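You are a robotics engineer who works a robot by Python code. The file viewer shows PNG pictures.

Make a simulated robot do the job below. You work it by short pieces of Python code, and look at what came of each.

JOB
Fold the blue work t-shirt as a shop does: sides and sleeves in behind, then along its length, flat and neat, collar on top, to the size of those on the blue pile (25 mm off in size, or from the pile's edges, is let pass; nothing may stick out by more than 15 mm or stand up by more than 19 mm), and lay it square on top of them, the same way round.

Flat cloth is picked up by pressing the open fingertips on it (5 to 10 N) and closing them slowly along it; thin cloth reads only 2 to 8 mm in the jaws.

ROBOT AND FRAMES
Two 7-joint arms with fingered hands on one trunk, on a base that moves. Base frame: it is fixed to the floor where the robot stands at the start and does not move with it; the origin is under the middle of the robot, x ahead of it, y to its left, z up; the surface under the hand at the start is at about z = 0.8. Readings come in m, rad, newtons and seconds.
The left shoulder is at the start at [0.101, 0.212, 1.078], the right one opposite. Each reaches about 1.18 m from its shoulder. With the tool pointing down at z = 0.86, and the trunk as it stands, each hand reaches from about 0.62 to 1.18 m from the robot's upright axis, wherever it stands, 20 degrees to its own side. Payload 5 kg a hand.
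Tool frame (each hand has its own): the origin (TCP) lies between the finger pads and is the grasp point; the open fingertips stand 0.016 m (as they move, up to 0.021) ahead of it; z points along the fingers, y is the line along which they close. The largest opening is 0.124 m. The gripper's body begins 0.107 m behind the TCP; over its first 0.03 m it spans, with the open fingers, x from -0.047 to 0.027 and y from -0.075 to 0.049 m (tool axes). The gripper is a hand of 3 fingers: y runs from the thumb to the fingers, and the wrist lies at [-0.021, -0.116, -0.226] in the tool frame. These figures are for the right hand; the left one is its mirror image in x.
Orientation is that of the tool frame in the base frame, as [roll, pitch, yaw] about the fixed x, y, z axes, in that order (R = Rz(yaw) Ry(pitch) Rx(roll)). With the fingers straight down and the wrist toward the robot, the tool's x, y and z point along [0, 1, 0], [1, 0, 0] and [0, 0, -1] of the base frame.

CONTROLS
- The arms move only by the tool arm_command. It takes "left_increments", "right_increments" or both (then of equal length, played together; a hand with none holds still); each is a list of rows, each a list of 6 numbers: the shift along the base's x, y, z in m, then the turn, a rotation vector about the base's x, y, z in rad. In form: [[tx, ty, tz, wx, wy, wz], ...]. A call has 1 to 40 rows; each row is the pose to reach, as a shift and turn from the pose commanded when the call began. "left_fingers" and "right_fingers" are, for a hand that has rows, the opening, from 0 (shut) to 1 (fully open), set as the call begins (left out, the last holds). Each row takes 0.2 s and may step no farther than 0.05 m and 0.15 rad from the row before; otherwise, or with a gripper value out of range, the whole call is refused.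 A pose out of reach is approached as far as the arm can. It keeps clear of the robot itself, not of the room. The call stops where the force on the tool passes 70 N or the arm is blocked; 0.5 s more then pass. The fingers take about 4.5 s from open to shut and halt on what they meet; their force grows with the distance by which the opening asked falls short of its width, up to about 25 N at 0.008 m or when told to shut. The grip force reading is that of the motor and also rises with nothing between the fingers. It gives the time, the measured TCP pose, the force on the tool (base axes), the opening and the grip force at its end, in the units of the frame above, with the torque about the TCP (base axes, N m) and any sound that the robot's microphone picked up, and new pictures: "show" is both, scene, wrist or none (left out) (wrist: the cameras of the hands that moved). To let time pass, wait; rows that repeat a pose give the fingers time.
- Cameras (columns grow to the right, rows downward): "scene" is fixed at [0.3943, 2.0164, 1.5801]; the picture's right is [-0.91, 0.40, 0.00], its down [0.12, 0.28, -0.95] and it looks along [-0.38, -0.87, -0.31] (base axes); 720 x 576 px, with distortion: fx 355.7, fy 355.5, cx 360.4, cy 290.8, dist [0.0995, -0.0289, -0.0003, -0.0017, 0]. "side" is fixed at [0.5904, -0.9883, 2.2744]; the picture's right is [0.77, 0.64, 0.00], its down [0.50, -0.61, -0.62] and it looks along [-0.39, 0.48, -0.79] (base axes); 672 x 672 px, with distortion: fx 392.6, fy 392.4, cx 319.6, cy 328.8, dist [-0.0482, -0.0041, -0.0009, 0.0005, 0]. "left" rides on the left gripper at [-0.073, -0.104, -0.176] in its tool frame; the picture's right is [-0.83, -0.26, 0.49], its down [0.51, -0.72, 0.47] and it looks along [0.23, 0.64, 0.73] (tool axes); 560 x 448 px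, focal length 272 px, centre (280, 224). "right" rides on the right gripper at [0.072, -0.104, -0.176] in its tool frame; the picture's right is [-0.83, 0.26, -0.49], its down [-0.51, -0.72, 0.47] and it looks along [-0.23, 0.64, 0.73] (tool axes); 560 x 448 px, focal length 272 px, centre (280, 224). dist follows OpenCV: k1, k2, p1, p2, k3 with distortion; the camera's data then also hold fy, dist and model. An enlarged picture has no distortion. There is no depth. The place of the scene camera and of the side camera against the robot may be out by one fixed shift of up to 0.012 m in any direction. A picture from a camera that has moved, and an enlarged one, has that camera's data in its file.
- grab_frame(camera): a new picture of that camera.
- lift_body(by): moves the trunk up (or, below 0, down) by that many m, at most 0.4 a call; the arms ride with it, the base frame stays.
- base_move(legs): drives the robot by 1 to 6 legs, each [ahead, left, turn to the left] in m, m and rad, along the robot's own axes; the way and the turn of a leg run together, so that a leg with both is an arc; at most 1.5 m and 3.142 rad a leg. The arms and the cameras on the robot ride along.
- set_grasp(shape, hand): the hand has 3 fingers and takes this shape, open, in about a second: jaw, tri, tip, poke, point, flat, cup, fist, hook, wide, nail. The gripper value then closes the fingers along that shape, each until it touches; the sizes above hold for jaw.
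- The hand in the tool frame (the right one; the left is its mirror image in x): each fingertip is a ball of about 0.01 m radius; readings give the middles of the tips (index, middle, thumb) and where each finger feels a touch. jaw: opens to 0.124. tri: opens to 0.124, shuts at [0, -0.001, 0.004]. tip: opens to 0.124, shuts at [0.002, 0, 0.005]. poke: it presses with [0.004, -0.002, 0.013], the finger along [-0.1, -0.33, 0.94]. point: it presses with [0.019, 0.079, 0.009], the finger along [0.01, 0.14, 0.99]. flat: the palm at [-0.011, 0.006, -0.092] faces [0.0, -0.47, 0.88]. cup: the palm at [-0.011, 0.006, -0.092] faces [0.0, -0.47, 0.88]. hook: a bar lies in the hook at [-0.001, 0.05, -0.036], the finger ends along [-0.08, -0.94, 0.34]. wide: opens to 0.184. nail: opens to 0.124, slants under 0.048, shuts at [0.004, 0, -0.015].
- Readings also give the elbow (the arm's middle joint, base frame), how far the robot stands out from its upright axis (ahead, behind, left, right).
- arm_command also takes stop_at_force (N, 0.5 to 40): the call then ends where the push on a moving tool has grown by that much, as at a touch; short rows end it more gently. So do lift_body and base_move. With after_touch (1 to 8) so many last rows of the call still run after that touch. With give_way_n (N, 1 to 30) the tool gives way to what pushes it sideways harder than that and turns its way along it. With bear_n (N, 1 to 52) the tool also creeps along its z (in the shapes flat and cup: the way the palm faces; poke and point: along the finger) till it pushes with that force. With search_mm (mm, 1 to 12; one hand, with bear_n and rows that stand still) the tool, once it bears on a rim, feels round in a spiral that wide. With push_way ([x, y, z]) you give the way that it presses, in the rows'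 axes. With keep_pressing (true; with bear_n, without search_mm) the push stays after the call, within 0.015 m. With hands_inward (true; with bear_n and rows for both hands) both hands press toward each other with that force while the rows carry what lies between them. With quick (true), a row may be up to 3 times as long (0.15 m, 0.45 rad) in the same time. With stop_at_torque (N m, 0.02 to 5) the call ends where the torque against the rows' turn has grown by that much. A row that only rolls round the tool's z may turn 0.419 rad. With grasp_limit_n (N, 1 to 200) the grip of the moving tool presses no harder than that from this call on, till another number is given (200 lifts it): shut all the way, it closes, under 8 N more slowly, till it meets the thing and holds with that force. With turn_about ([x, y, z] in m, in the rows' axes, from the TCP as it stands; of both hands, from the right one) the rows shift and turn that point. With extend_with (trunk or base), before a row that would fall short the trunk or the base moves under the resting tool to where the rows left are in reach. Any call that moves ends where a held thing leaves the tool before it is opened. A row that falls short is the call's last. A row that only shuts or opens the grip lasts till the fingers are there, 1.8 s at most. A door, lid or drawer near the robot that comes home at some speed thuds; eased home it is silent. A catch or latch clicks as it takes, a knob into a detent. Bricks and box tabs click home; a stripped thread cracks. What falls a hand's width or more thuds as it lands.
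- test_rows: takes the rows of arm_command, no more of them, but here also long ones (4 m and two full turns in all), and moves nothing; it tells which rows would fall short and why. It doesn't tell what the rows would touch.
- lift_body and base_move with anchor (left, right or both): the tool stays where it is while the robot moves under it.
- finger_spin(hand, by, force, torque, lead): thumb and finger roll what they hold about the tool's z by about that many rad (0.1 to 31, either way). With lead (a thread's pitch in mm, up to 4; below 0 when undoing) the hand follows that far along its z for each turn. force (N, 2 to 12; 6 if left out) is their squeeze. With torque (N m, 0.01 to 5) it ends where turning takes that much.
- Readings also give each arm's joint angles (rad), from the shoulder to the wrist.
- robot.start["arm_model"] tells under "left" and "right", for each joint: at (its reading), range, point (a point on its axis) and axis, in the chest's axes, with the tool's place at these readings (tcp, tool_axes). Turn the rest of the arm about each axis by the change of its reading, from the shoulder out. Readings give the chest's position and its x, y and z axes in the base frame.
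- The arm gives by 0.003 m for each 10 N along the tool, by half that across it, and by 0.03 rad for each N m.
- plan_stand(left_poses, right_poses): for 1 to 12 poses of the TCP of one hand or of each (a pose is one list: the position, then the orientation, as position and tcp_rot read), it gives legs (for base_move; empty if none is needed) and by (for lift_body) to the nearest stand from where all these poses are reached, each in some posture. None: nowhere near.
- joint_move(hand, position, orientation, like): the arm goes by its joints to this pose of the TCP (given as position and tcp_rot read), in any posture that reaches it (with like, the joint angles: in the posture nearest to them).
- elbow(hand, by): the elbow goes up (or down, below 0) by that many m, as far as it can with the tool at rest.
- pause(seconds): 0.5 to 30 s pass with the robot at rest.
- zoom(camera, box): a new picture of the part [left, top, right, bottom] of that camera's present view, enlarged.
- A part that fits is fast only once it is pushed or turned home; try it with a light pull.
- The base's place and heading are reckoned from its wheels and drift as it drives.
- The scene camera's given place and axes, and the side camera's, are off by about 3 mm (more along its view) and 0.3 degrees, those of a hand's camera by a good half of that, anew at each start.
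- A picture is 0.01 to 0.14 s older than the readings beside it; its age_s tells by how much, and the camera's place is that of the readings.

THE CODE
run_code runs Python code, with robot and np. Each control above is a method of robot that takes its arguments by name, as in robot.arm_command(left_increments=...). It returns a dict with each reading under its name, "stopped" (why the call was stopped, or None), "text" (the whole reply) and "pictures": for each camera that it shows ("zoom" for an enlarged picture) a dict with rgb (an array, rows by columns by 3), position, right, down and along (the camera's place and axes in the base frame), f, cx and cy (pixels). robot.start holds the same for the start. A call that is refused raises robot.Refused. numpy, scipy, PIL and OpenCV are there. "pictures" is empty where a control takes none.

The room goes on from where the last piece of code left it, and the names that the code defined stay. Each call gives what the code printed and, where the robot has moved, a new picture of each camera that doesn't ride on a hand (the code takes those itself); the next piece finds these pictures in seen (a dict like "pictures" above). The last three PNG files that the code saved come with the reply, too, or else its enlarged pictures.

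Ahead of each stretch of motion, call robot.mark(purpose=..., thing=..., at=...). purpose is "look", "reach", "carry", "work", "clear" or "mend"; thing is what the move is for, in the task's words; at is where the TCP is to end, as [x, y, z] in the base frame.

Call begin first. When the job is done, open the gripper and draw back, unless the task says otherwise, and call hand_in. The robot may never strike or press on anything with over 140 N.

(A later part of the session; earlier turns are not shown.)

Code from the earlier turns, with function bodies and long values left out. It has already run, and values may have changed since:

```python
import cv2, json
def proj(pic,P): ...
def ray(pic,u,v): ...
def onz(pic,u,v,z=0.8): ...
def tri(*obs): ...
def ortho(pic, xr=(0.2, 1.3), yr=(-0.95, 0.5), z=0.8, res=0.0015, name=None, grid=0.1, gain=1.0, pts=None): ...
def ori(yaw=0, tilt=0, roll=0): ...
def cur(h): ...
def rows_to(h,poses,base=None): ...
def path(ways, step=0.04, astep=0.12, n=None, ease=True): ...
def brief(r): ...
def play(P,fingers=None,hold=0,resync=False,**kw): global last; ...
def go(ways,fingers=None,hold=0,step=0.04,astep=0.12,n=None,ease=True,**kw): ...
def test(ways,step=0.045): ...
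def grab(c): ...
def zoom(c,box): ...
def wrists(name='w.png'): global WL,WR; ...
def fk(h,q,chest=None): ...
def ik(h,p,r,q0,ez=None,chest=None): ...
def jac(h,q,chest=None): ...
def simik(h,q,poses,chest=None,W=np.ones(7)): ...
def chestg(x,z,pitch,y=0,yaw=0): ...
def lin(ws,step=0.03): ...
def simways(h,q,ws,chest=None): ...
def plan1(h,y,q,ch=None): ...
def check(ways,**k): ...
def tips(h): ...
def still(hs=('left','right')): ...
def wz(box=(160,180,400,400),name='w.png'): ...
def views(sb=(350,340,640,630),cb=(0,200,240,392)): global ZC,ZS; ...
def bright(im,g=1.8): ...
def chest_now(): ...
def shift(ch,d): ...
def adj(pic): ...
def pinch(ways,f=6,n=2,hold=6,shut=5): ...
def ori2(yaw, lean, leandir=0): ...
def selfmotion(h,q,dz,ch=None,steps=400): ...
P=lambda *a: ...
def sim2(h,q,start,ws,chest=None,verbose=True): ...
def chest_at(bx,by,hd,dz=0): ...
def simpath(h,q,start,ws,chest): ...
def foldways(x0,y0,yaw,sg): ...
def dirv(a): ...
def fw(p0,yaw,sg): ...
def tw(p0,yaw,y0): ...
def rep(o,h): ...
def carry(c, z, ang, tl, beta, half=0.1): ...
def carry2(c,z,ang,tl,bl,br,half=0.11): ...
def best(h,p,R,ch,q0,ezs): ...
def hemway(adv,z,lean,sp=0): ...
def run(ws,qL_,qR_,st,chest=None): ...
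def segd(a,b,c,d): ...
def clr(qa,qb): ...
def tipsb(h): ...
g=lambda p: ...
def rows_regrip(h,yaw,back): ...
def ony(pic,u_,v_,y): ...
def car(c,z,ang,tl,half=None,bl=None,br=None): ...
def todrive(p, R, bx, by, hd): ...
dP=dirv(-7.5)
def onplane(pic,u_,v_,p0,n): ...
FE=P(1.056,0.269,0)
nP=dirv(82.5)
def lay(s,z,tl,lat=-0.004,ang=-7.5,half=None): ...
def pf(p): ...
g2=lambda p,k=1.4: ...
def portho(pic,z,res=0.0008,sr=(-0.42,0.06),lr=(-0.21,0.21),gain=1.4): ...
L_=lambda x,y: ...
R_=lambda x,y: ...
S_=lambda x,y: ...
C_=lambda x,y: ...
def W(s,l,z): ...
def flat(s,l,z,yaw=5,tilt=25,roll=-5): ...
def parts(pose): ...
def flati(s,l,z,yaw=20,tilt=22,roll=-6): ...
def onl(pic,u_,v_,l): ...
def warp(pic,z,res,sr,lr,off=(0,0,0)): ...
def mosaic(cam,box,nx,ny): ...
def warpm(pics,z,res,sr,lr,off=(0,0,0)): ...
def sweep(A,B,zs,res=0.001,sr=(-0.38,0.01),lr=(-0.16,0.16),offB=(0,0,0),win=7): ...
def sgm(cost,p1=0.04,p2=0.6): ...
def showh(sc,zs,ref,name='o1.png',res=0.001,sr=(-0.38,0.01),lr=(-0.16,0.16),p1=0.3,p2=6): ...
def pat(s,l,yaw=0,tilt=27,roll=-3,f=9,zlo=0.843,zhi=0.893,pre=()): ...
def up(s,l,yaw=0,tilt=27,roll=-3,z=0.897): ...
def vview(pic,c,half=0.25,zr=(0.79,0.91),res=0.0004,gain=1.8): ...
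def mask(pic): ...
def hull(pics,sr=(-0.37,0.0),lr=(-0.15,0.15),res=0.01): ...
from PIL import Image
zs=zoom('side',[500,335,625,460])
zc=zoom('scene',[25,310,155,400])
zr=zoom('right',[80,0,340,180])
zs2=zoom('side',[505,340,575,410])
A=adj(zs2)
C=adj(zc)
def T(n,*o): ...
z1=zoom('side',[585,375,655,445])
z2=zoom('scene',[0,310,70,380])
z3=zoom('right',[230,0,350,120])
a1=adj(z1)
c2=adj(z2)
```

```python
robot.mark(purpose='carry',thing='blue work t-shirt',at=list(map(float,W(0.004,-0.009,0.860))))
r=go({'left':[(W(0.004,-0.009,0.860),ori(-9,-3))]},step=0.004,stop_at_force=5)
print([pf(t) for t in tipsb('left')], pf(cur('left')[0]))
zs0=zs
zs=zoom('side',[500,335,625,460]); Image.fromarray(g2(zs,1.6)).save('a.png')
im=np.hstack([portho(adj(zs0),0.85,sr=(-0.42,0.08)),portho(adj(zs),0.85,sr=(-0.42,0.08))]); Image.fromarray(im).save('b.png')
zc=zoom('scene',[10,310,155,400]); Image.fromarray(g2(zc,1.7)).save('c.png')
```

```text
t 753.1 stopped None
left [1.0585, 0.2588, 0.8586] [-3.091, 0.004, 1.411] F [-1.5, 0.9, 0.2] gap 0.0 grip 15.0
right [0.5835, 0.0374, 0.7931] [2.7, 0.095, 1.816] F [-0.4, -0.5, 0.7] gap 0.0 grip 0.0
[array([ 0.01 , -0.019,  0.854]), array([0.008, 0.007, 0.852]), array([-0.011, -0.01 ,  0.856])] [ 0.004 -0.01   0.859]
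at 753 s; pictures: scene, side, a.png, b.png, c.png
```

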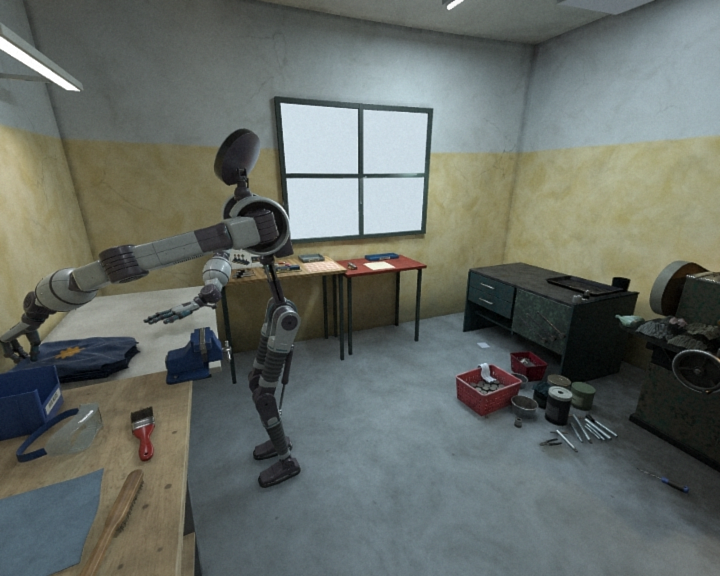

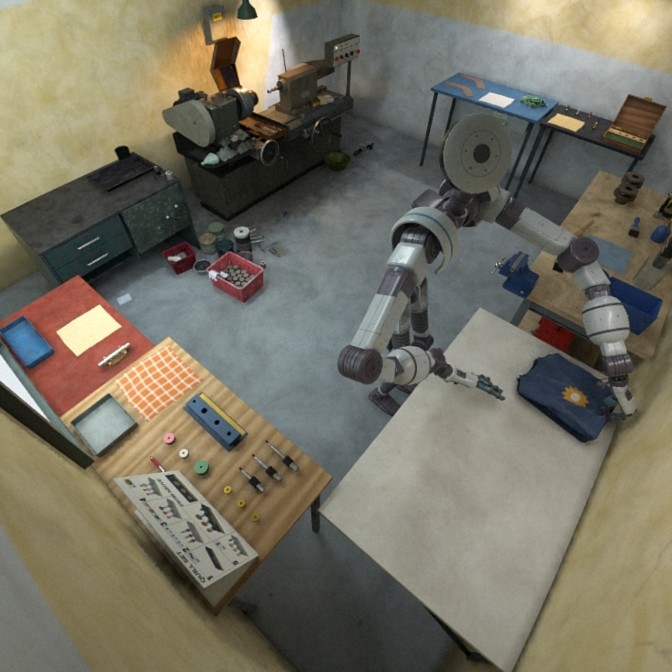

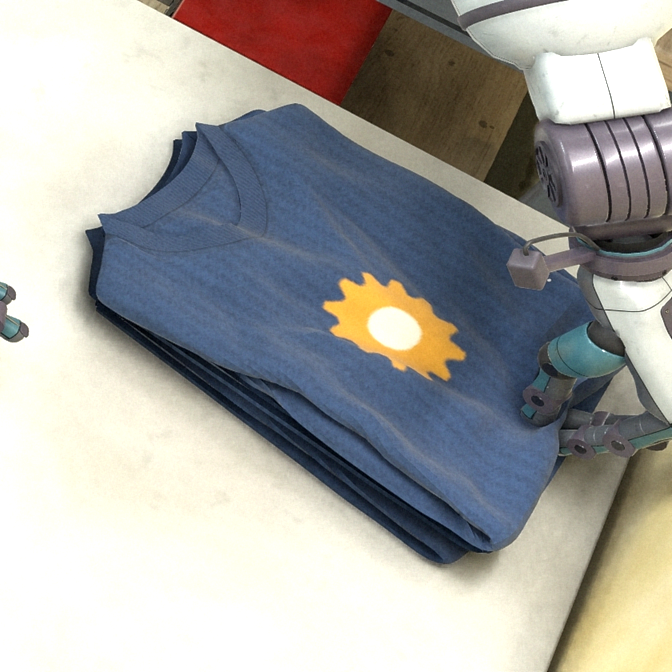

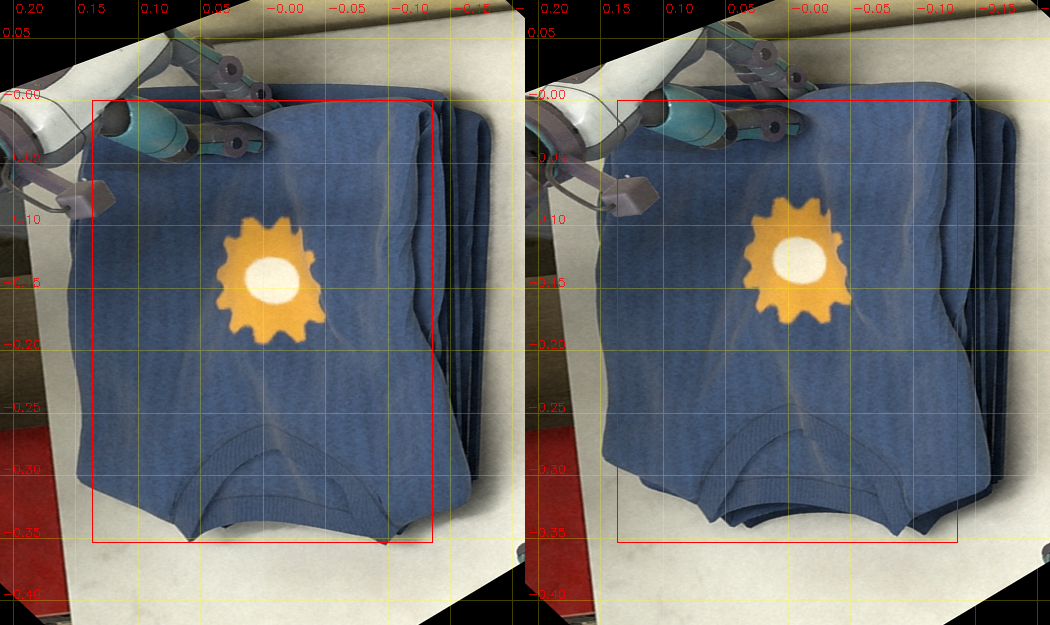

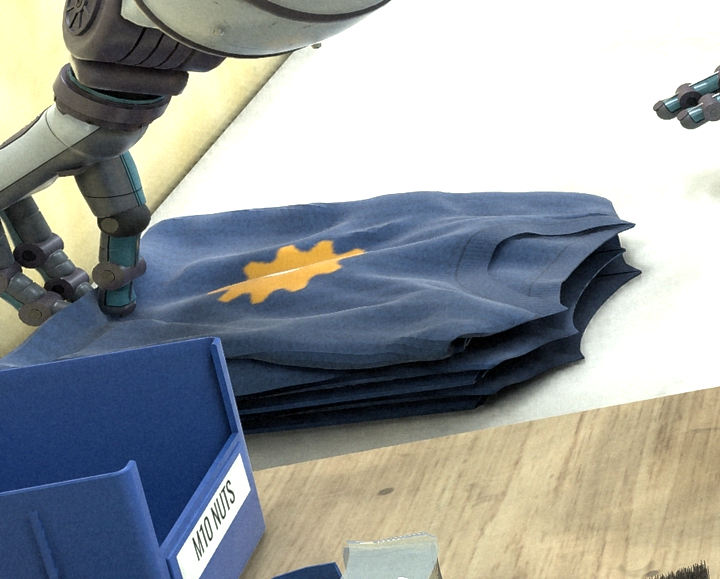

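```python
robot.mark(purpose='clear',thing='blue work t-shirt',at=list(map(float,W(-0.01,-0.009,0.92))))
r=go({'left':[(W(0.005,-0.009,0.865),ori(-9,-3))]},fingers=0.22,n=6,ease=False)
print([pf(t) for t in tipsb('left')], pf(cur('left')[0]))
r=go({'left':[(W(0.005,-0.009,0.885),ori(-9,-2)),(W(-0.01,-0.009,0.92),ori(-9,0))]},step=0.012)
zs0=zs
zs=zoom('side',[500,335,625,460]); Image.fromarray(g2(zs,1.6)).save('a.png')
zl=grab('left'); Image.fromarray(g2(zl,1.6)).save('b.png')
zc=zoom('scene',[10,310,155,400]); Image.fromarray(g2(zc,1.7)).save('c.png')
```

```text
t 755.4 stopped None
left [1.0597, 0.2585, 0.8646] [-3.091, 0.006, 1.411] F [0.0, 0.8, -0.1] gap 0.0266 grip 0.0
right [0.5837, 0.0374, 0.7931] [2.698, 0.095, 1.815] F [-0.3, -0.6, 0.9] gap 0.0 grip 0.0
[array([ 0.029, -0.019,  0.859]), array([0.029, 0.005, 0.859]), array([-0.019, -0.01 ,  0.862])] [ 0.005 -0.01   0.865]
t 757.4 stopped None
left [1.0453, 0.2611, 0.9189] [-3.14, 0.003, 1.412] F [-0.1, 0.4, -0.1] gap 0.0266 grip 0.1
right [0.5836, 0.0373, 0.7929] [2.7, 0.095, 1.814] F [-0.4, -0.6, 0.7] gap 0.0 grip 0.1
at 757 s; pictures: scene, side, a.png, b.png, c.png
```

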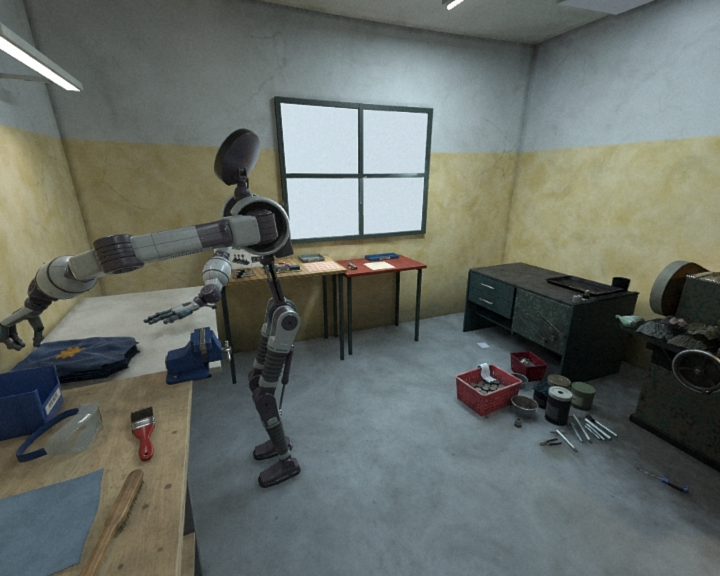

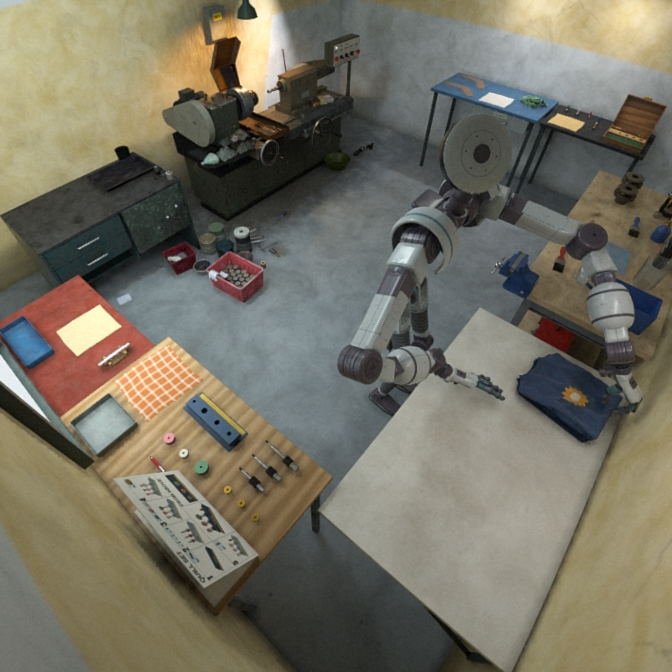

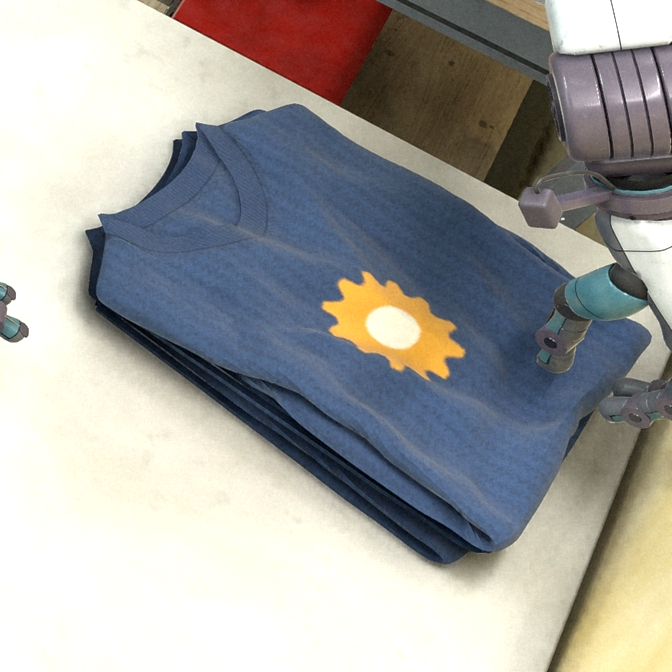

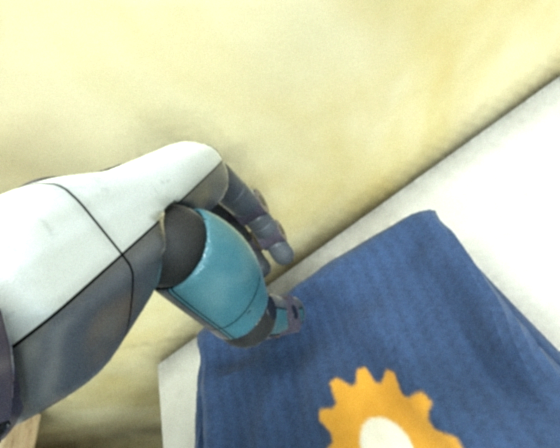

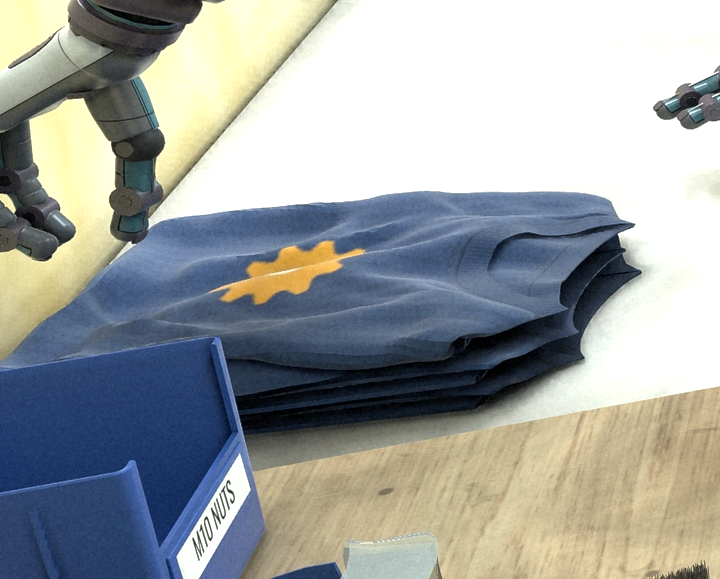

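```python
im=np.hstack([portho(adj(zs),0.855,sr=(-0.42,0.08)),portho(zl,0.85,sr=(-0.42,0.08))]); Image.fromarray(im).save('a.png')
zr=zoom('right',[80,0,320,170])
Image.fromarray(np.vstack([vview(zr,W(-0.17,0,0.85),half=0.24)])).save('b.png')
Image.fromarray(g2(zr,1.8)).save('c.png')
ss,ls,H=hull([zr,adj(zc)])
np.set_printoptions(linewidth=250)
print('      ',' '.join(f'{int(round(l*1000)):4d}' for l in ls[::2]))
for i in range(0,len(ss),2): print(f'{ss[i]:.3f}',' '.join(f'{int(round(h*1000-800)):4d}' for h in H[i,::2]))
```

```text
145  125  105   85   65   45   25    5  -15  -35  -55  -75  -95 -115 -135
-0.005   67   66   68   63   65   68   69   69   69   70   68   65   35   38   43
-0.025   68   70   67   68   63   68   69   70   69   71   70   67   36   35   43
-0.045   70   68   70   70   67   66   70   71   71   70   72   69   66   35   44
-0.065   72   71   70   70   70   66   69   72   73   71   73   71   69   35   46
-0.085   74   74   71   73   71   71   68   72   73   73   74   74   71   35   46
-0.105   74   75   73   72   73   73   69   71   74   75   73   75   73   71   35
-0.125   73   76   76   74   73   73   73   70   74   76   74   76   75   72   35
-0.145   70   75   77   76   74   76   75   72   73   76   77   76   77   74   35
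-0.165   66   72   76   78   78   75   76   76   72   76   77   76   78   76   69
-0.185   62   68   74   77   79   78   76   76   75   75   78   78   78   77   68
-0.205   59   63   70   76   79   80   78   79   78   75   78   79   78   72   63
-0.225   53   61   66   72   78   81   80   79   79   79   77   80   79   70   62
-0.245   42   55   63   67   74   79   82   81   79   80   78   80   77   68   58
-0.265  120   43   56   65   70   76   81   83   82   82   81   79   74   65   56
-0.285  120  120   45   58   67   72   79   83   84   82   82   81   72   63   54
-0.305  120  120  120   47   60   69   74   80   84   84   82   78   68   59   48
-0.325  120  120  120  120   49   62   71   76   82   86   83   73   61   36   35
-0.345  120  120  120  120  120   50   63   73   78   84   35   35   35   35   35
-0.365  120   35   35   35   35   35   52   41   35   35   35   35   35   35   35
at 757 s; pictures: a.png, b.png, c.png
```

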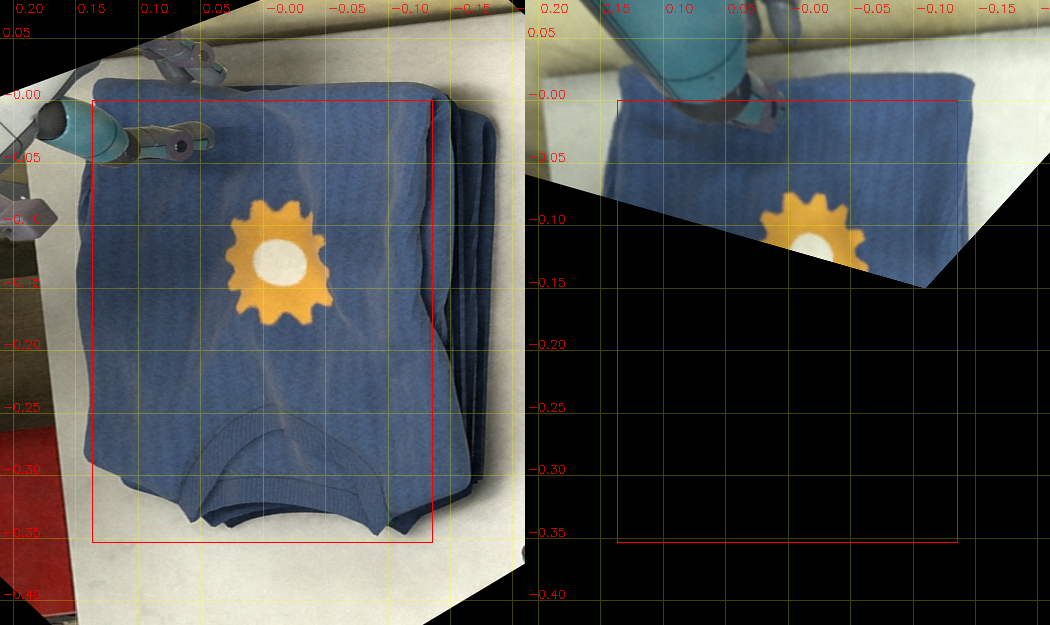

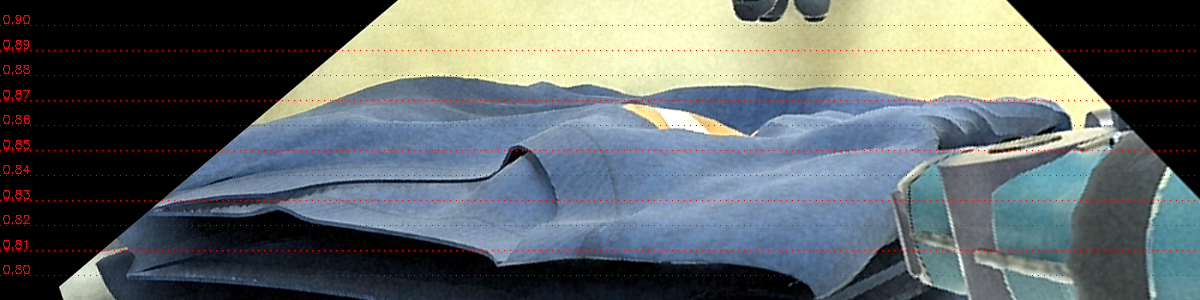

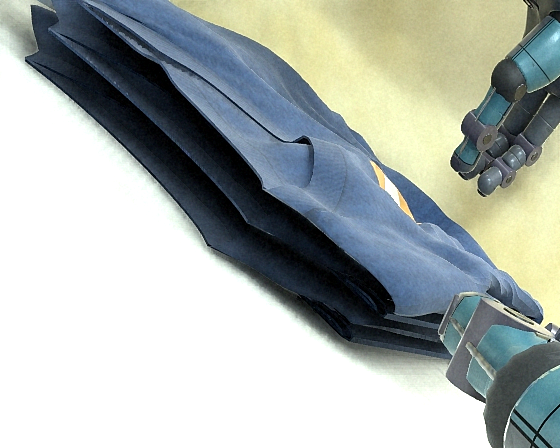

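```python
def lcam(p,R):
    return dict(position=p+R.apply([-0.073,-0.104,-0.176]),right=R.apply([-0.83,-0.26,0.49]),down=R.apply([0.51,-0.72,0.47]),along=R.apply([0.23,0.64,0.73]))
cs=[W(0.02,0.14,0.85),W(0.02,-0.14,0.85),W(-0.31,-0.14,0.85),W(-0.35,0,0.85),W(-0.31,0.14,0.85)]
ims=[]
for (s,l,z,yaw,tilt,roll) in [(-0.30,0.22,1.08,-20,-10,0),(-0.30,0.20,1.10,-30,-20,0),(-0.28,0.22,1.10,-45,-15,0),(-0.32,0.18,1.12,-10,-20,-10)]:
    c=lcam(W(s,l,z),ori(yaw,tilt,roll)); im=zl['rgb'].copy()
    uv=[(int(280+272*np.dot(x-c['position'],c['right'])/np.dot(x-c['position'],c['along'])),int(224+272*np.dot(x-c['position'],c['down'])/np.dot(x-c['position'],c['along']))) for x in cs]
    cv2.polylines(im,[np.array(uv)],True,(255,0,0),2); ims.append(im); print(c['position'].round(3),pf(c['position']),uv)
Image.fromarray(np.vstack([np.hstack(ims[:2]),np.hstack(ims[2:])])).save('a.png')
```

```text
[0.695 0.482 1.271] [-0.386  0.164  1.271] [(277, 155), (381, 56), (562, 138), (502, 230), (394, 277)]
[0.716 0.462 1.301] [-0.363  0.147  1.301] [(234, 157), (317, 43), (484, 110), (448, 199), (365, 257)]
[0.717 0.511 1.297] [-0.368  0.196  1.297] [(229, 195), (285, 82), (450, 99), (445, 182), (382, 256)]
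[0.719 0.459 1.331] [-0.359  0.145  1.331] [(251, 141), (367, 71), (479, 194), (419, 257), (331, 278)]
at 757 s; pictures: a.png
```

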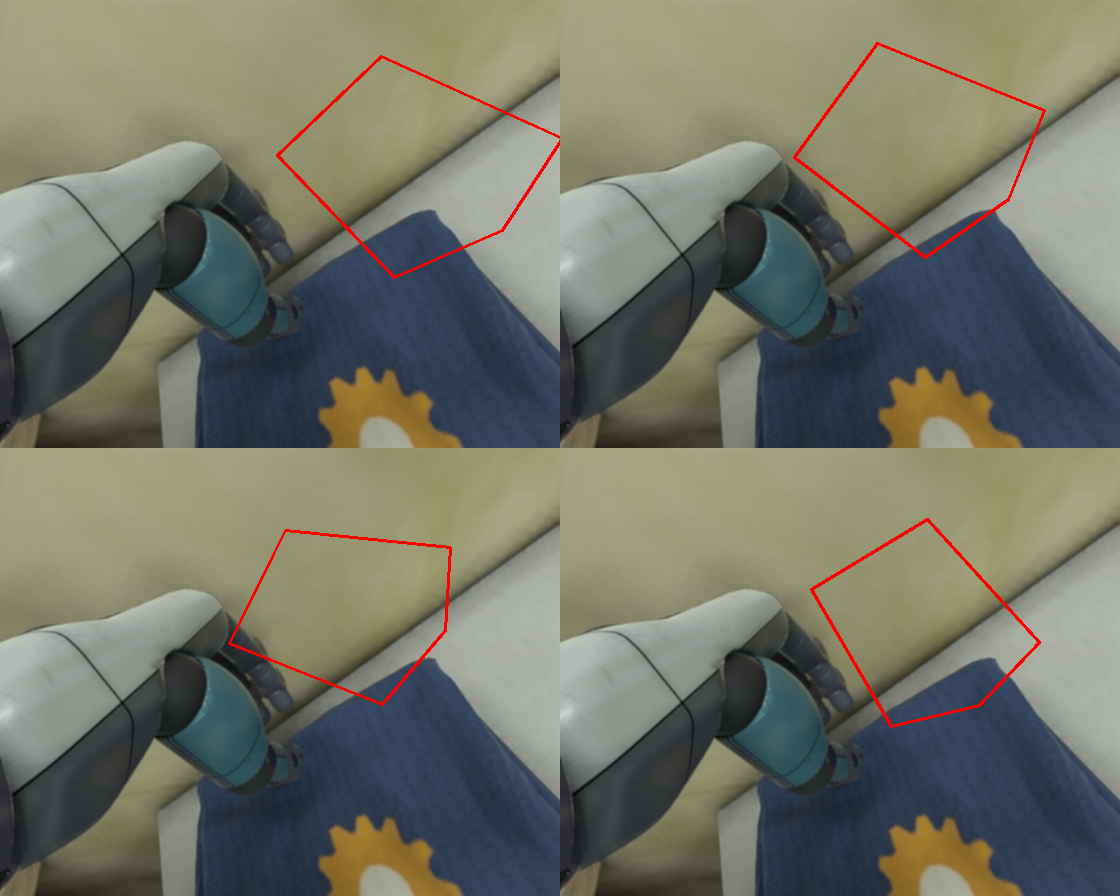

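```python
wl={'left':[(W(-0.10,0.05,0.99),ori(-12,-3)),(W(-0.30,0.21,1.08),ori(-25,-10))]}
print(check(wl)); t=test(wl)
```

```text
left elbow end [0.45 0.9  1.43] minz 1.32 y 0.6 0.9 q [ 2.01  1.02 -2.01  2.01  1.33 -0.93  0.65] err 0.0
True
every row is in reach
left fingertips at the last pose, as now bent (base frame): [[0.804, 0.499, 1.07], [0.814, 0.521, 1.07], [0.763, 0.526, 1.08]]
at 757 s; pictures: scene, side
```

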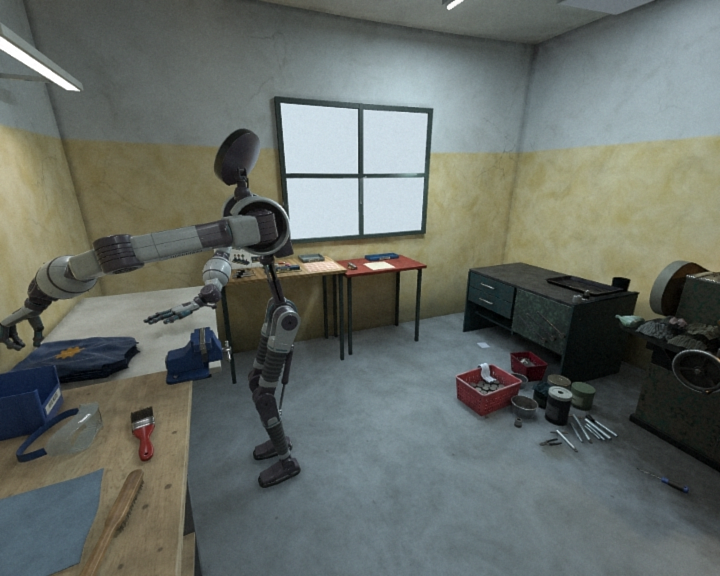

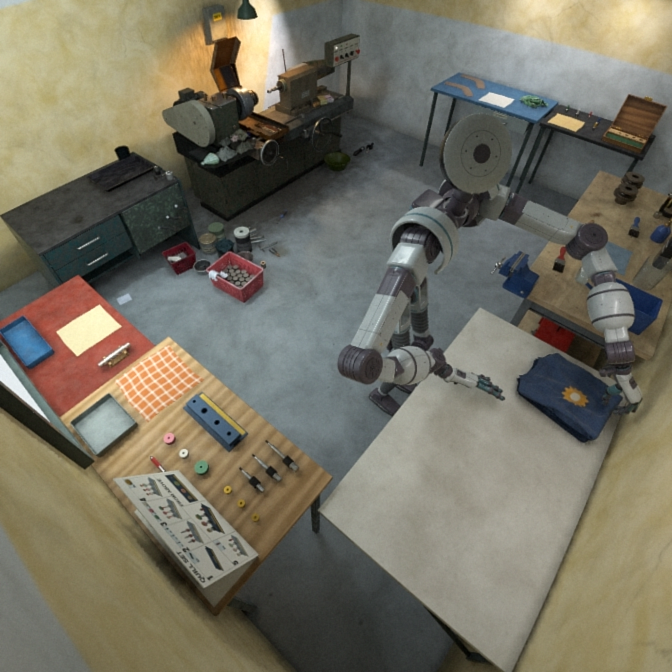

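```python
robot.mark(purpose='clear',thing='blue work t-shirt',at=list(map(float,W(-0.30,0.21,1.08))))
r=go(wl,step=0.04)
zl=zoom('left',[230,20,560,300]); Image.fromarray(g2(zl,1.6)).save('a.png')
zs=zoom('side',[500,335,625,460]); zc=zoom('scene',[10,310,155,400])
Image.fromarray(g2(zc,1.7)).save('c.png')
im=np.hstack([portho(adj(zs),0.855,sr=(-0.42,0.08)),portho(zl,0.855,sr=(-0.42,0.08))]); Image.fromarray(im).save('b.png')
```

```text
t 760.6 stopped None
left [0.7859, 0.5157, 1.0791] [-2.97, 0.005, 1.136] F [0.2, 1.1, 0.0] gap 0.0266 grip 0.0
right [0.5836, 0.0374, 0.793] [2.7, 0.095, 1.816] F [-0.3, -0.2, 0.8] gap 0.0 grip 0.1
at 761 s; pictures: scene, side, a.png, c.png, b.png
```

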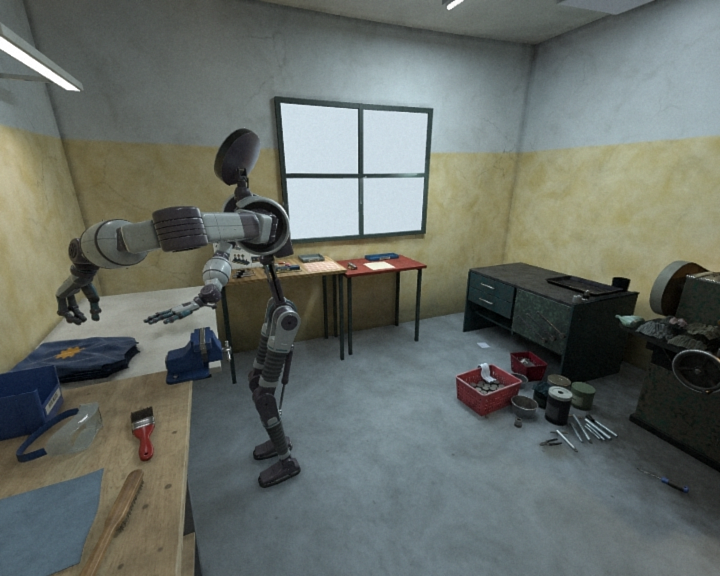

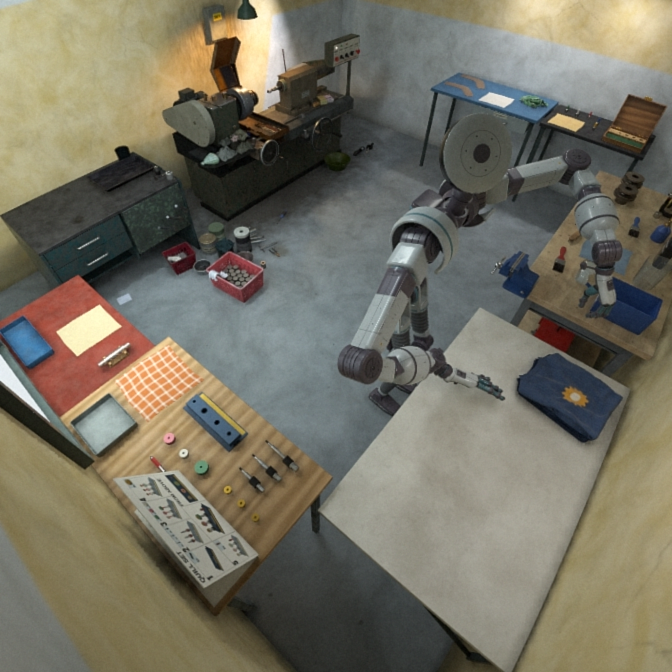

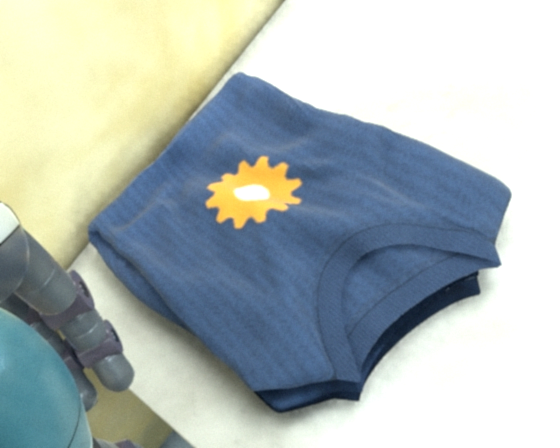

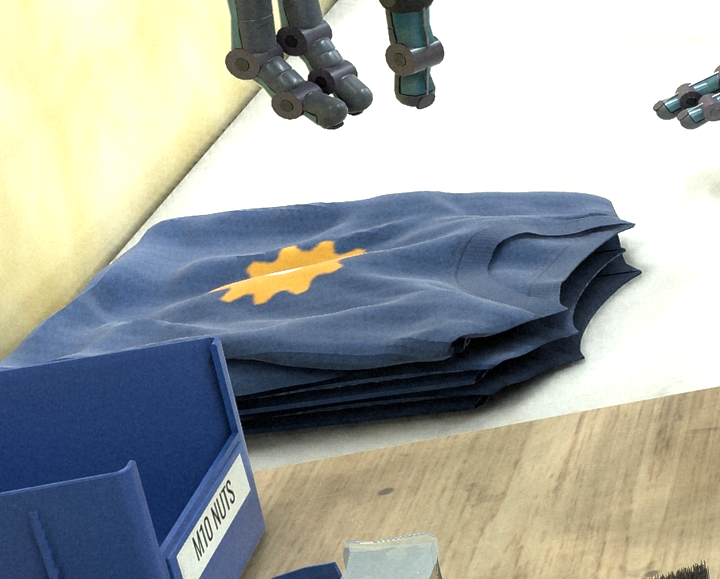

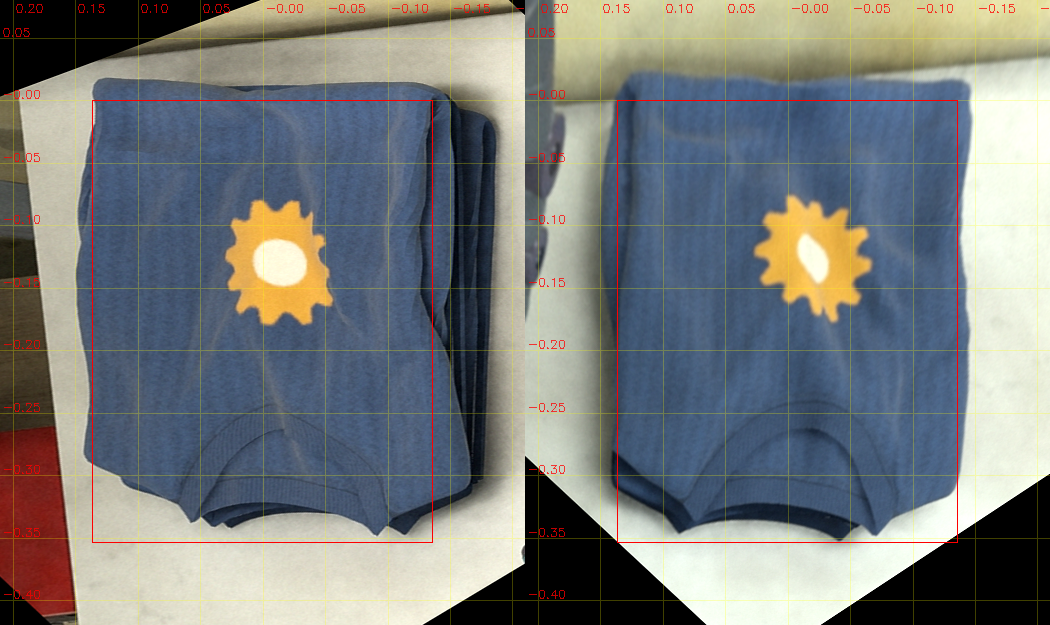

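```python
A=adj(zs);C=adj(zc)
T('R collar tip',(A,98,214),(C,635,224),(zl,500,264))
T('L collar tip',(A,196,123),(C,568,309),(zl,361,387))
T('L shoulder',(A,299,104),(C,468,334),(zl,253,391))
T('R shoulder',(A,97,297),(zl,511,196))
T('L fold corner',(A,648,330),(zl,91,228))
T('R fold corner',(A,505,546),(zl,240,73),(C,160,221))
T('pile bottom R tip',(A,85,231),(C,642,271),(zl,479,293))
T('pile bottom L tip',(A,173,141),(C,585,358),(zl,359,400))
T('pile bottom L sh',(C,477,408),(zl,280,412))
zr=zoom('right',[80,0,320,170])
import scipy.ndimage as ndi
def samp(pic,z,res=0.001,sr=(-0.36,0.03),lr=(-0.16,0.16)):
    ss=np.arange(sr[1],sr[0],-res); ls=np.arange(lr[1],lr[0],-res); S_,L_=np.meshgrid(ss,ls,indexing='ij')
    X=FE[None,None]+S_[...,None]*dP+L_[...,None]*nP; X[...,2]=z
    uv=proj(pic,X).astype(np.float32); g=pic['rgb'].astype(np.float32).mean(2)
    return cv2.remap(g,uv[...,0],uv[...,1],cv2.INTER_CUBIC)
def hp(g,a=1.2,b=5): return ndi.gaussian_filter(g,a)-ndi.gaussian_filter(g,b)
# averaged, higher-zoom pictures
def avgzoom(c,box,n=4):
    ps=[zoom(c,box) for _ in range(n)]; p=dict(ps[0]); p['rgb']=np.mean([q['rgb'] for q in ps],0).astype(np.float32); return p
Aa=adj(avgzoom('side',[510,345,625,450])); La=avgzoom('left',[270,50,540,290])
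zz=np.arange(0.825,0.895,0.001); sc=[]
for z in zz:
    a=np.clip(hp(samp(Aa,z)),-3,3); b=np.clip(hp(samp(La,z)),-3,3); f=lambda x:ndi.gaussian_filter(x,9)
    sc.append(f(a*b)/np.sqrt(f(a*a)*f(b*b)+1e-6))
sc=np.array(sc); Hm=zz[sc.argmax(0)]; Q=sc.max(0)
col=cv2.applyColorMap(np.clip((Hm-0.835)/0.05*255,0,255).astype(np.uint8),cv2.COLORMAP_JET)[...,::-1].copy(); col[Q<0.35]=0
Image.fromarray(cv2.resize(np.hstack([col,np.repeat(np.clip(Q*255,0,255).astype(np.uint8)[...,None],3,2)]),None,fx=1.6,fy=1.6)).save('a.png')
```

```text
R collar tip [-0.348 -0.079  0.84 ] [0.0007 0.0013 0.0018]
L collar tip [-0.338  0.073  0.839] [0.0009 0.0007 0.0008]
L shoulder [-0.287  0.138  0.86 ] [0.0016 0.0074 0.0061]
R shoulder [-0.31  -0.145  0.83 ] [0.0021 0.0021]
L fold corner [0.01  0.126 0.862] [0.002 0.002]
R fold corner [ 0.008 -0.14   0.862] [0.0017 0.0039 0.0023]
pile bottom R tip [-0.349 -0.069  0.8  ] [0.0003 0.0016 0.0018]
pile bottom L tip [-0.343  0.077  0.799] [0.0008 0.0016 0.0021]
pile bottom L sh [-0.293  0.136  0.798] [0.0049 0.0049]
at 761 s; pictures: a.png
```

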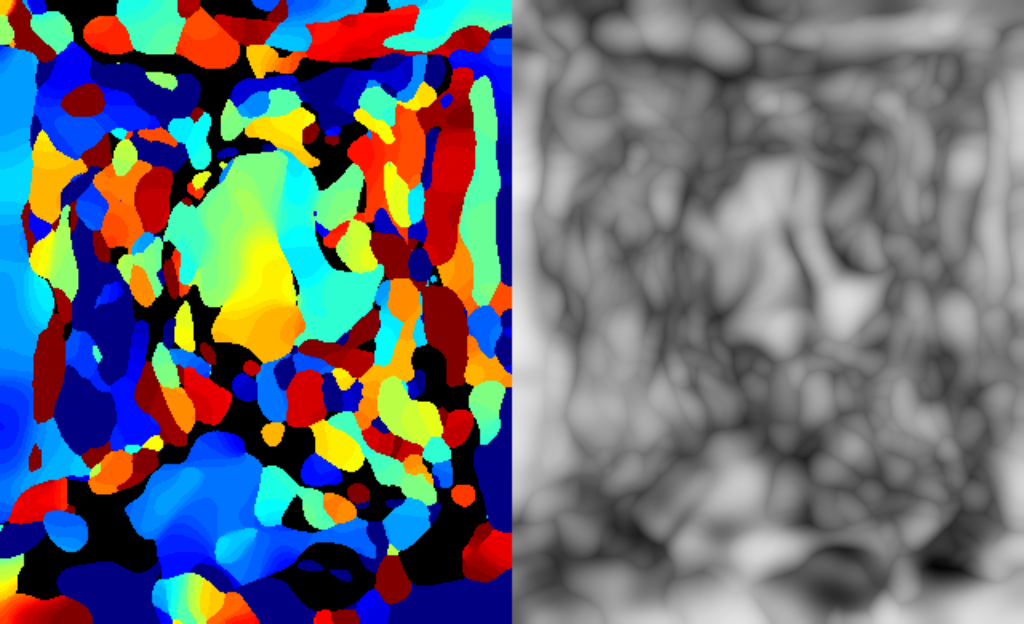

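```python
def hmap(n=4):
    Aa=adj(avgzoom('side',[512,345,624,450],n)); Ca=adj(avgzoom('scene',[15,310,140,400],n))
    zz=np.arange(0.83,0.892,0.0007); sc=[]
    h=lambda g:ndi.gaussian_filter(g,(0.9,2.0))-ndi.gaussian_filter(g,(3.0,6))
    for z in zz:
        a=np.clip(h(samp(Aa,z)),-1.5,1.5); b=np.clip(h(samp(Ca,z)),-1.5,1.5); f=lambda x:ndi.gaussian_filter(x,(9,7))
        sc.append(f(a*b)/np.sqrt(f(a*a)*f(b*b)+1e-6))
    sc=ndi.gaussian_filter1d(np.array(sc),1,axis=0)
    # semi-global smoothing
    cost=1-sc; D=len(zz); pen=np.minimum(0.12*np.abs(np.arange(D)[:,None]-np.arange(D)[None])**1.3,3)
    c=cost[:,::3,::3]; tot=np.zeros_like(c)
    for ax in (1,2):
        for rev in (0,1):
            cc=np.moveaxis(c,ax,0); cc=cc[::-1] if rev else cc; L=np.zeros_like(cc); L[0]=cc[0]
            for i in range(1,len(cc)):
                m=(L[i-1][None]+pen[:,:,None]*0.35).min(1); L[i]=cc[i]+m-m.min(0)
            L=L[::-1] if rev else L; tot+=np.moveaxis(L,0,ax)
    k=tot.argmin(0); Hm=zz[k]; Q=np.take_along_axis(sc[:,::3,::3],k[None],0)[0]
    col=cv2.applyColorMap(np.clip((Hm-0.835)/0.05*255,0,255).astype(np.uint8),cv2.COLORMAP_JET)[...,::-1].copy()
    im=cv2.resize(np.hstack([col,np.repeat(np.clip(Q*255,0,255).astype(np.uint8)[...,None],3,2)]),None,fx=5,fy=5,interpolation=0)
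    for s in np.arange(0,-0.34,-0.03):
        for l in np.arange(0.12,-0.13,-0.03):
            i=int(round((0.03-s)/0.003)); j=int(round((0.16-l)/0.003)); cv2.putText(im,str(int(round(Hm[i,j]*1000-800))),(j*5-8,i*5+4),0,0.42,(0,0,0),1)
    return im,Hm,Q
im,Hm,Q=hmap(); Image.fromarray(im).save('a.png')
```

```text
at 761 s; pictures: a.png
```

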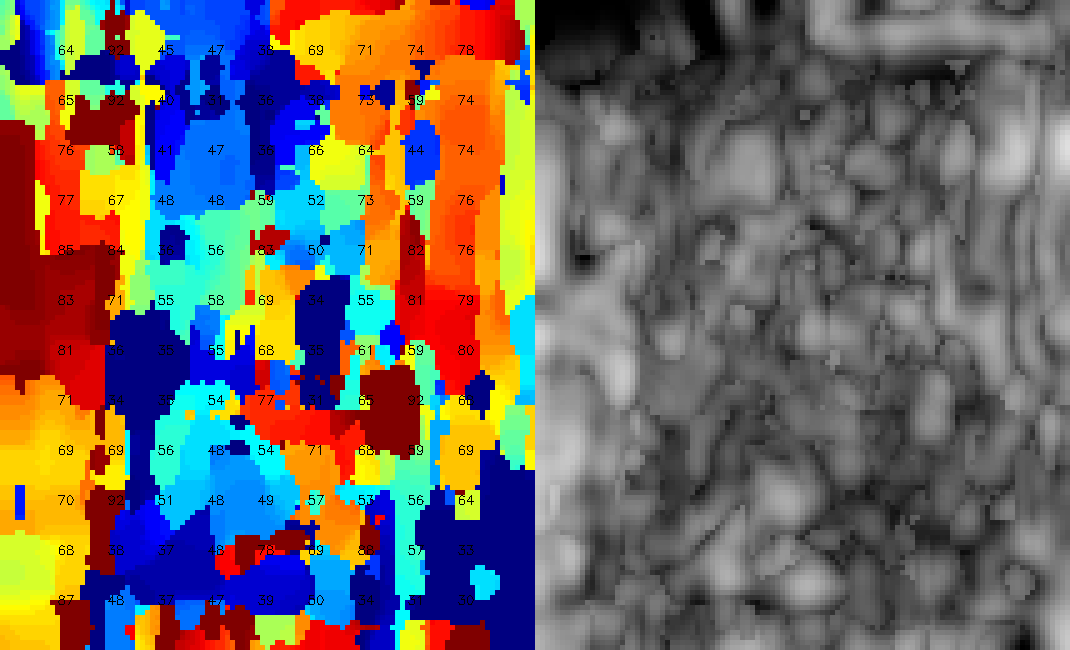

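```python
zc2=zoom('scene',[10,325,130,395]); g=zc2['rgb'].astype(float).mean(2); g=np.clip((g-25)/(95-25),0,1)*255
zr2=zoom('right',[110,0,290,130]); g3=np.clip((zr2['rgb'].astype(float)-20)*2.2,0,255)
zs3=zoom('side',[512,345,624,450]); g4=zs3['rgb'].astype(float).mean(2); g4=np.clip((g4-40)/(85-40),0,1)*255
Image.fromarray(g.astype(np.uint8)).save('a.png'); Image.fromarray(g3.astype(np.uint8)).save('b.png'); Image.fromarray(g4.astype(np.uint8)).save('c.png')
print(pf(zr2['position']))
```

```text
[-0.626 -0.276  0.9  ]
at 761 s; pictures: a.png, b.png, c.png
```

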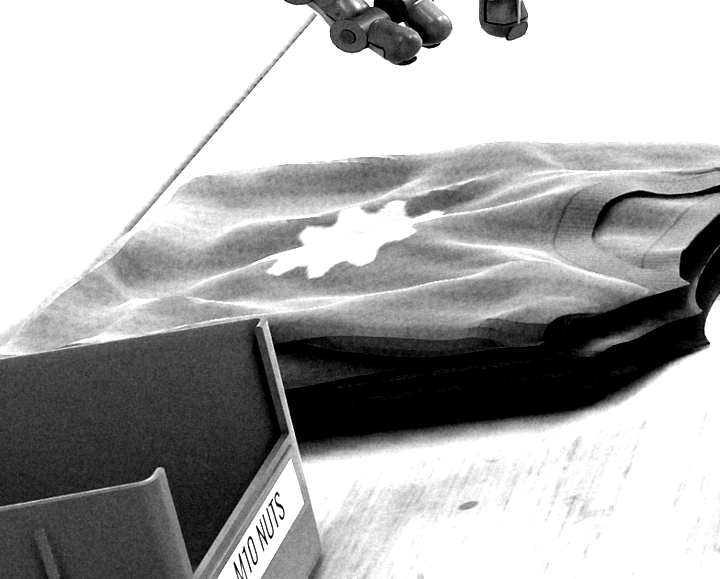

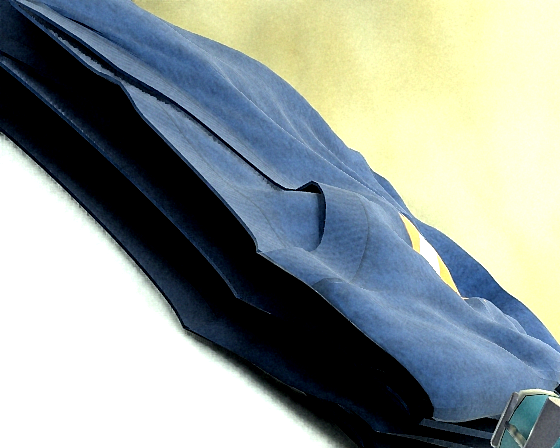

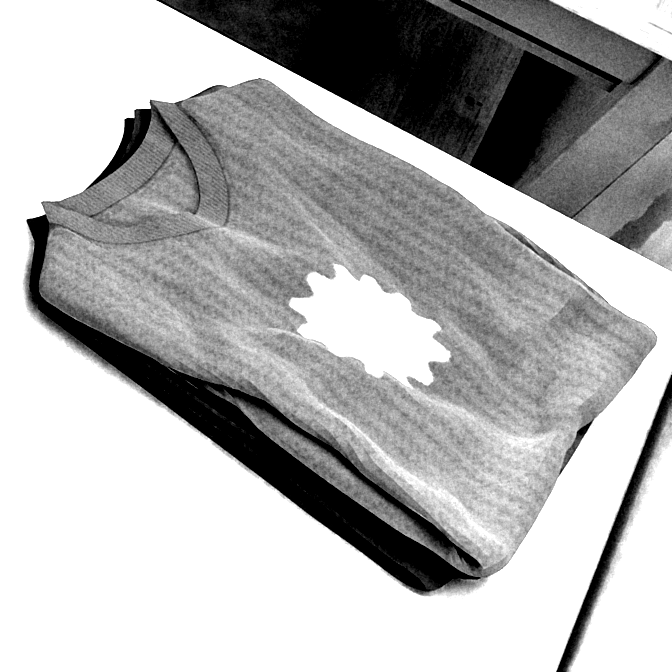

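```python
def silh(pic):
    m=mask(pic)|(pic['rgb'].astype(float).sum(2)<170); return m
def ridge(picS,pts,picR):
    m=silh(picR)
    for u,v in pts:
        o,d=ray(picS,u,v); best=None
        for z in np.arange(0.91,0.83,-0.0005):
            X=o+d*(z-o[2])/d[2]; uv=proj(picR,X.reshape(1,1,3)).ravel(); ui,vi=int(round(uv[0])),int(round(uv[1]))
            if 0<=ui<m.shape[1] and 0<=vi<m.shape[0] and m[vi,ui] and abs(pf(X)[1])<0.15: best=X;break
        print((u,v),None if best is None else pf(best))
C2=adj(zc2); zr=zoom('right',[80,0,320,170])
print('left ridge'); ridge(C2,[(100,310),(140,300),(185,295),(230,302),(300,308),(350,297),(400,288),(450,278),(490,266),(525,262),(570,272)],zr)
print('print ridge'); ridge(C2,[(240,268),(300,250),(370,232),(440,212),(490,203),(550,200)],zr)
print('right ridge'); ridge(C2,[(195,178),(260,168),(330,160),(400,154),(470,146),(520,141),(600,142),(680,143)],zr)
```

```text
left ridge
(100, 310) [-0.025  0.061  0.864]
(140, 300) [-0.042  0.054  0.864]
(185, 295) [-0.073  0.069  0.871]
(230, 302) [-0.104  0.089  0.872]
(300, 308) [-0.151  0.117  0.875]
(350, 297) [-0.173  0.108  0.874]
(400, 288) [-0.196  0.1    0.873]
(450, 278) [-0.219  0.091  0.871]
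(490, 266) [-0.237  0.08   0.871]
(525, 262) [-0.253  0.074  0.869]
(570, 272) [-0.279  0.083  0.862]
print ridge
(240, 268) [-0.084  0.029  0.867]
(300, 250) [-0.111  0.014  0.868]
(370, 232) [-0.15   0.014  0.875]
(440, 212) [-0.184 -0.001  0.877]
(490, 203) [-0.212 -0.001  0.879]
(550, 200) [-0.249  0.01   0.881]
right ridge
(195, 178) [ 0.006 -0.133  0.865]
(260, 168) [-0.032 -0.133  0.868]
(330, 160) [-0.073 -0.132  0.869]
(400, 154) [-0.118 -0.122  0.872]
(470, 146) [-0.163 -0.113  0.876]
(520, 141) [-0.196 -0.105  0.879]
(600, 142) [-0.251 -0.082  0.881]
(680, 143) [-0.305 -0.06   0.883]
at 761 s; pictures: 1119_zoom.png
```

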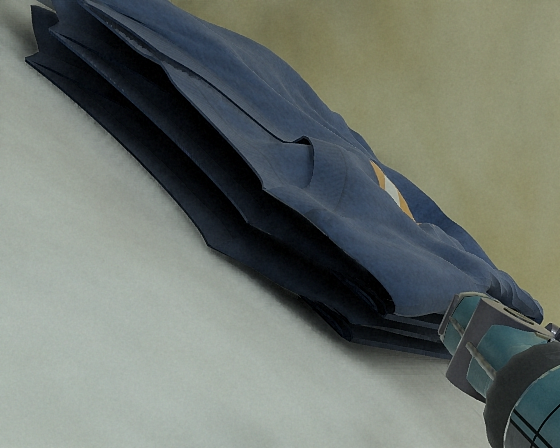

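```python
w={'right':[flati(-0.33,-0.17,0.905,12,27,-4),up(-0.25,0.03,8,z=0.91),up(-0.205,0.105,6)]}
print(check(w)); t=test(w); parts(flati(-0.205,0.105,0.846,6,27,-3)); parts(flati(0.0,0.12,0.846,4,27,-3))
w2={'right':w['right']+[up(0.0,0.12,4)]}; print(check(w2)); t=test(w2)
```

```text
right elbow end [ 0.44 -0.09  1.01] minz 1.01 y -0.36 -0.09 q [ 0.78  0.43 -1.38  1.83 -0.42 -1.27  1.39] err 0.0
True
every row is in reach
right fingertips at the last pose, as now bent (base frame): [[0.868, 0.4, 0.891], [0.884, 0.37, 0.893], [0.807, 0.429, 0.893]]
   mid [0.884 0.371 0.846] [-0.184  0.078  0.846]
   idx [0.866 0.4   0.846] [-0.205  0.105  0.846]
   thumb [0.806 0.429 0.846] [-0.269  0.126  0.846]
   knuckle [0.768 0.375 0.87 ] [-0.299  0.067  0.87 ]
   heel [0.662 0.362 0.848] [-0.403  0.041  0.848]
   cam [0.597 0.429 0.871] [-0.476  0.099  0.871]
   wrist [0.573 0.335 0.915] [-0.487  0.003  0.915]
   mid [1.088 0.358 0.846] [0.02  0.093 0.846]
   idx [1.072 0.388 0.846] [0.    0.12  0.846]
   thumb [1.012 0.419 0.846] [-0.063  0.143  0.846]
   knuckle [0.972 0.366 0.87 ] [-0.096  0.085  0.87 ]
   heel [0.866 0.358 0.848] [-0.2    0.063  0.848]
   cam [0.803 0.427 0.871] [-0.271  0.123  0.871]
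   wrist [0.776 0.334 0.915] [-0.286  0.028  0.915]
right elbow end [ 0.52 -0.02  1.05] minz 1.01 y -0.36 -0.02 q [ 0.97  0.29 -1.3   1.35 -0.26 -0.97  1.37] err 0.0
True
every row is in reach
right fingertips at the last pose, as now bent (base frame): [[1.073, 0.388, 0.891], [1.089, 0.358, 0.893], [1.014, 0.419, 0.893]]
at 761 s; pictures: scene, side
```

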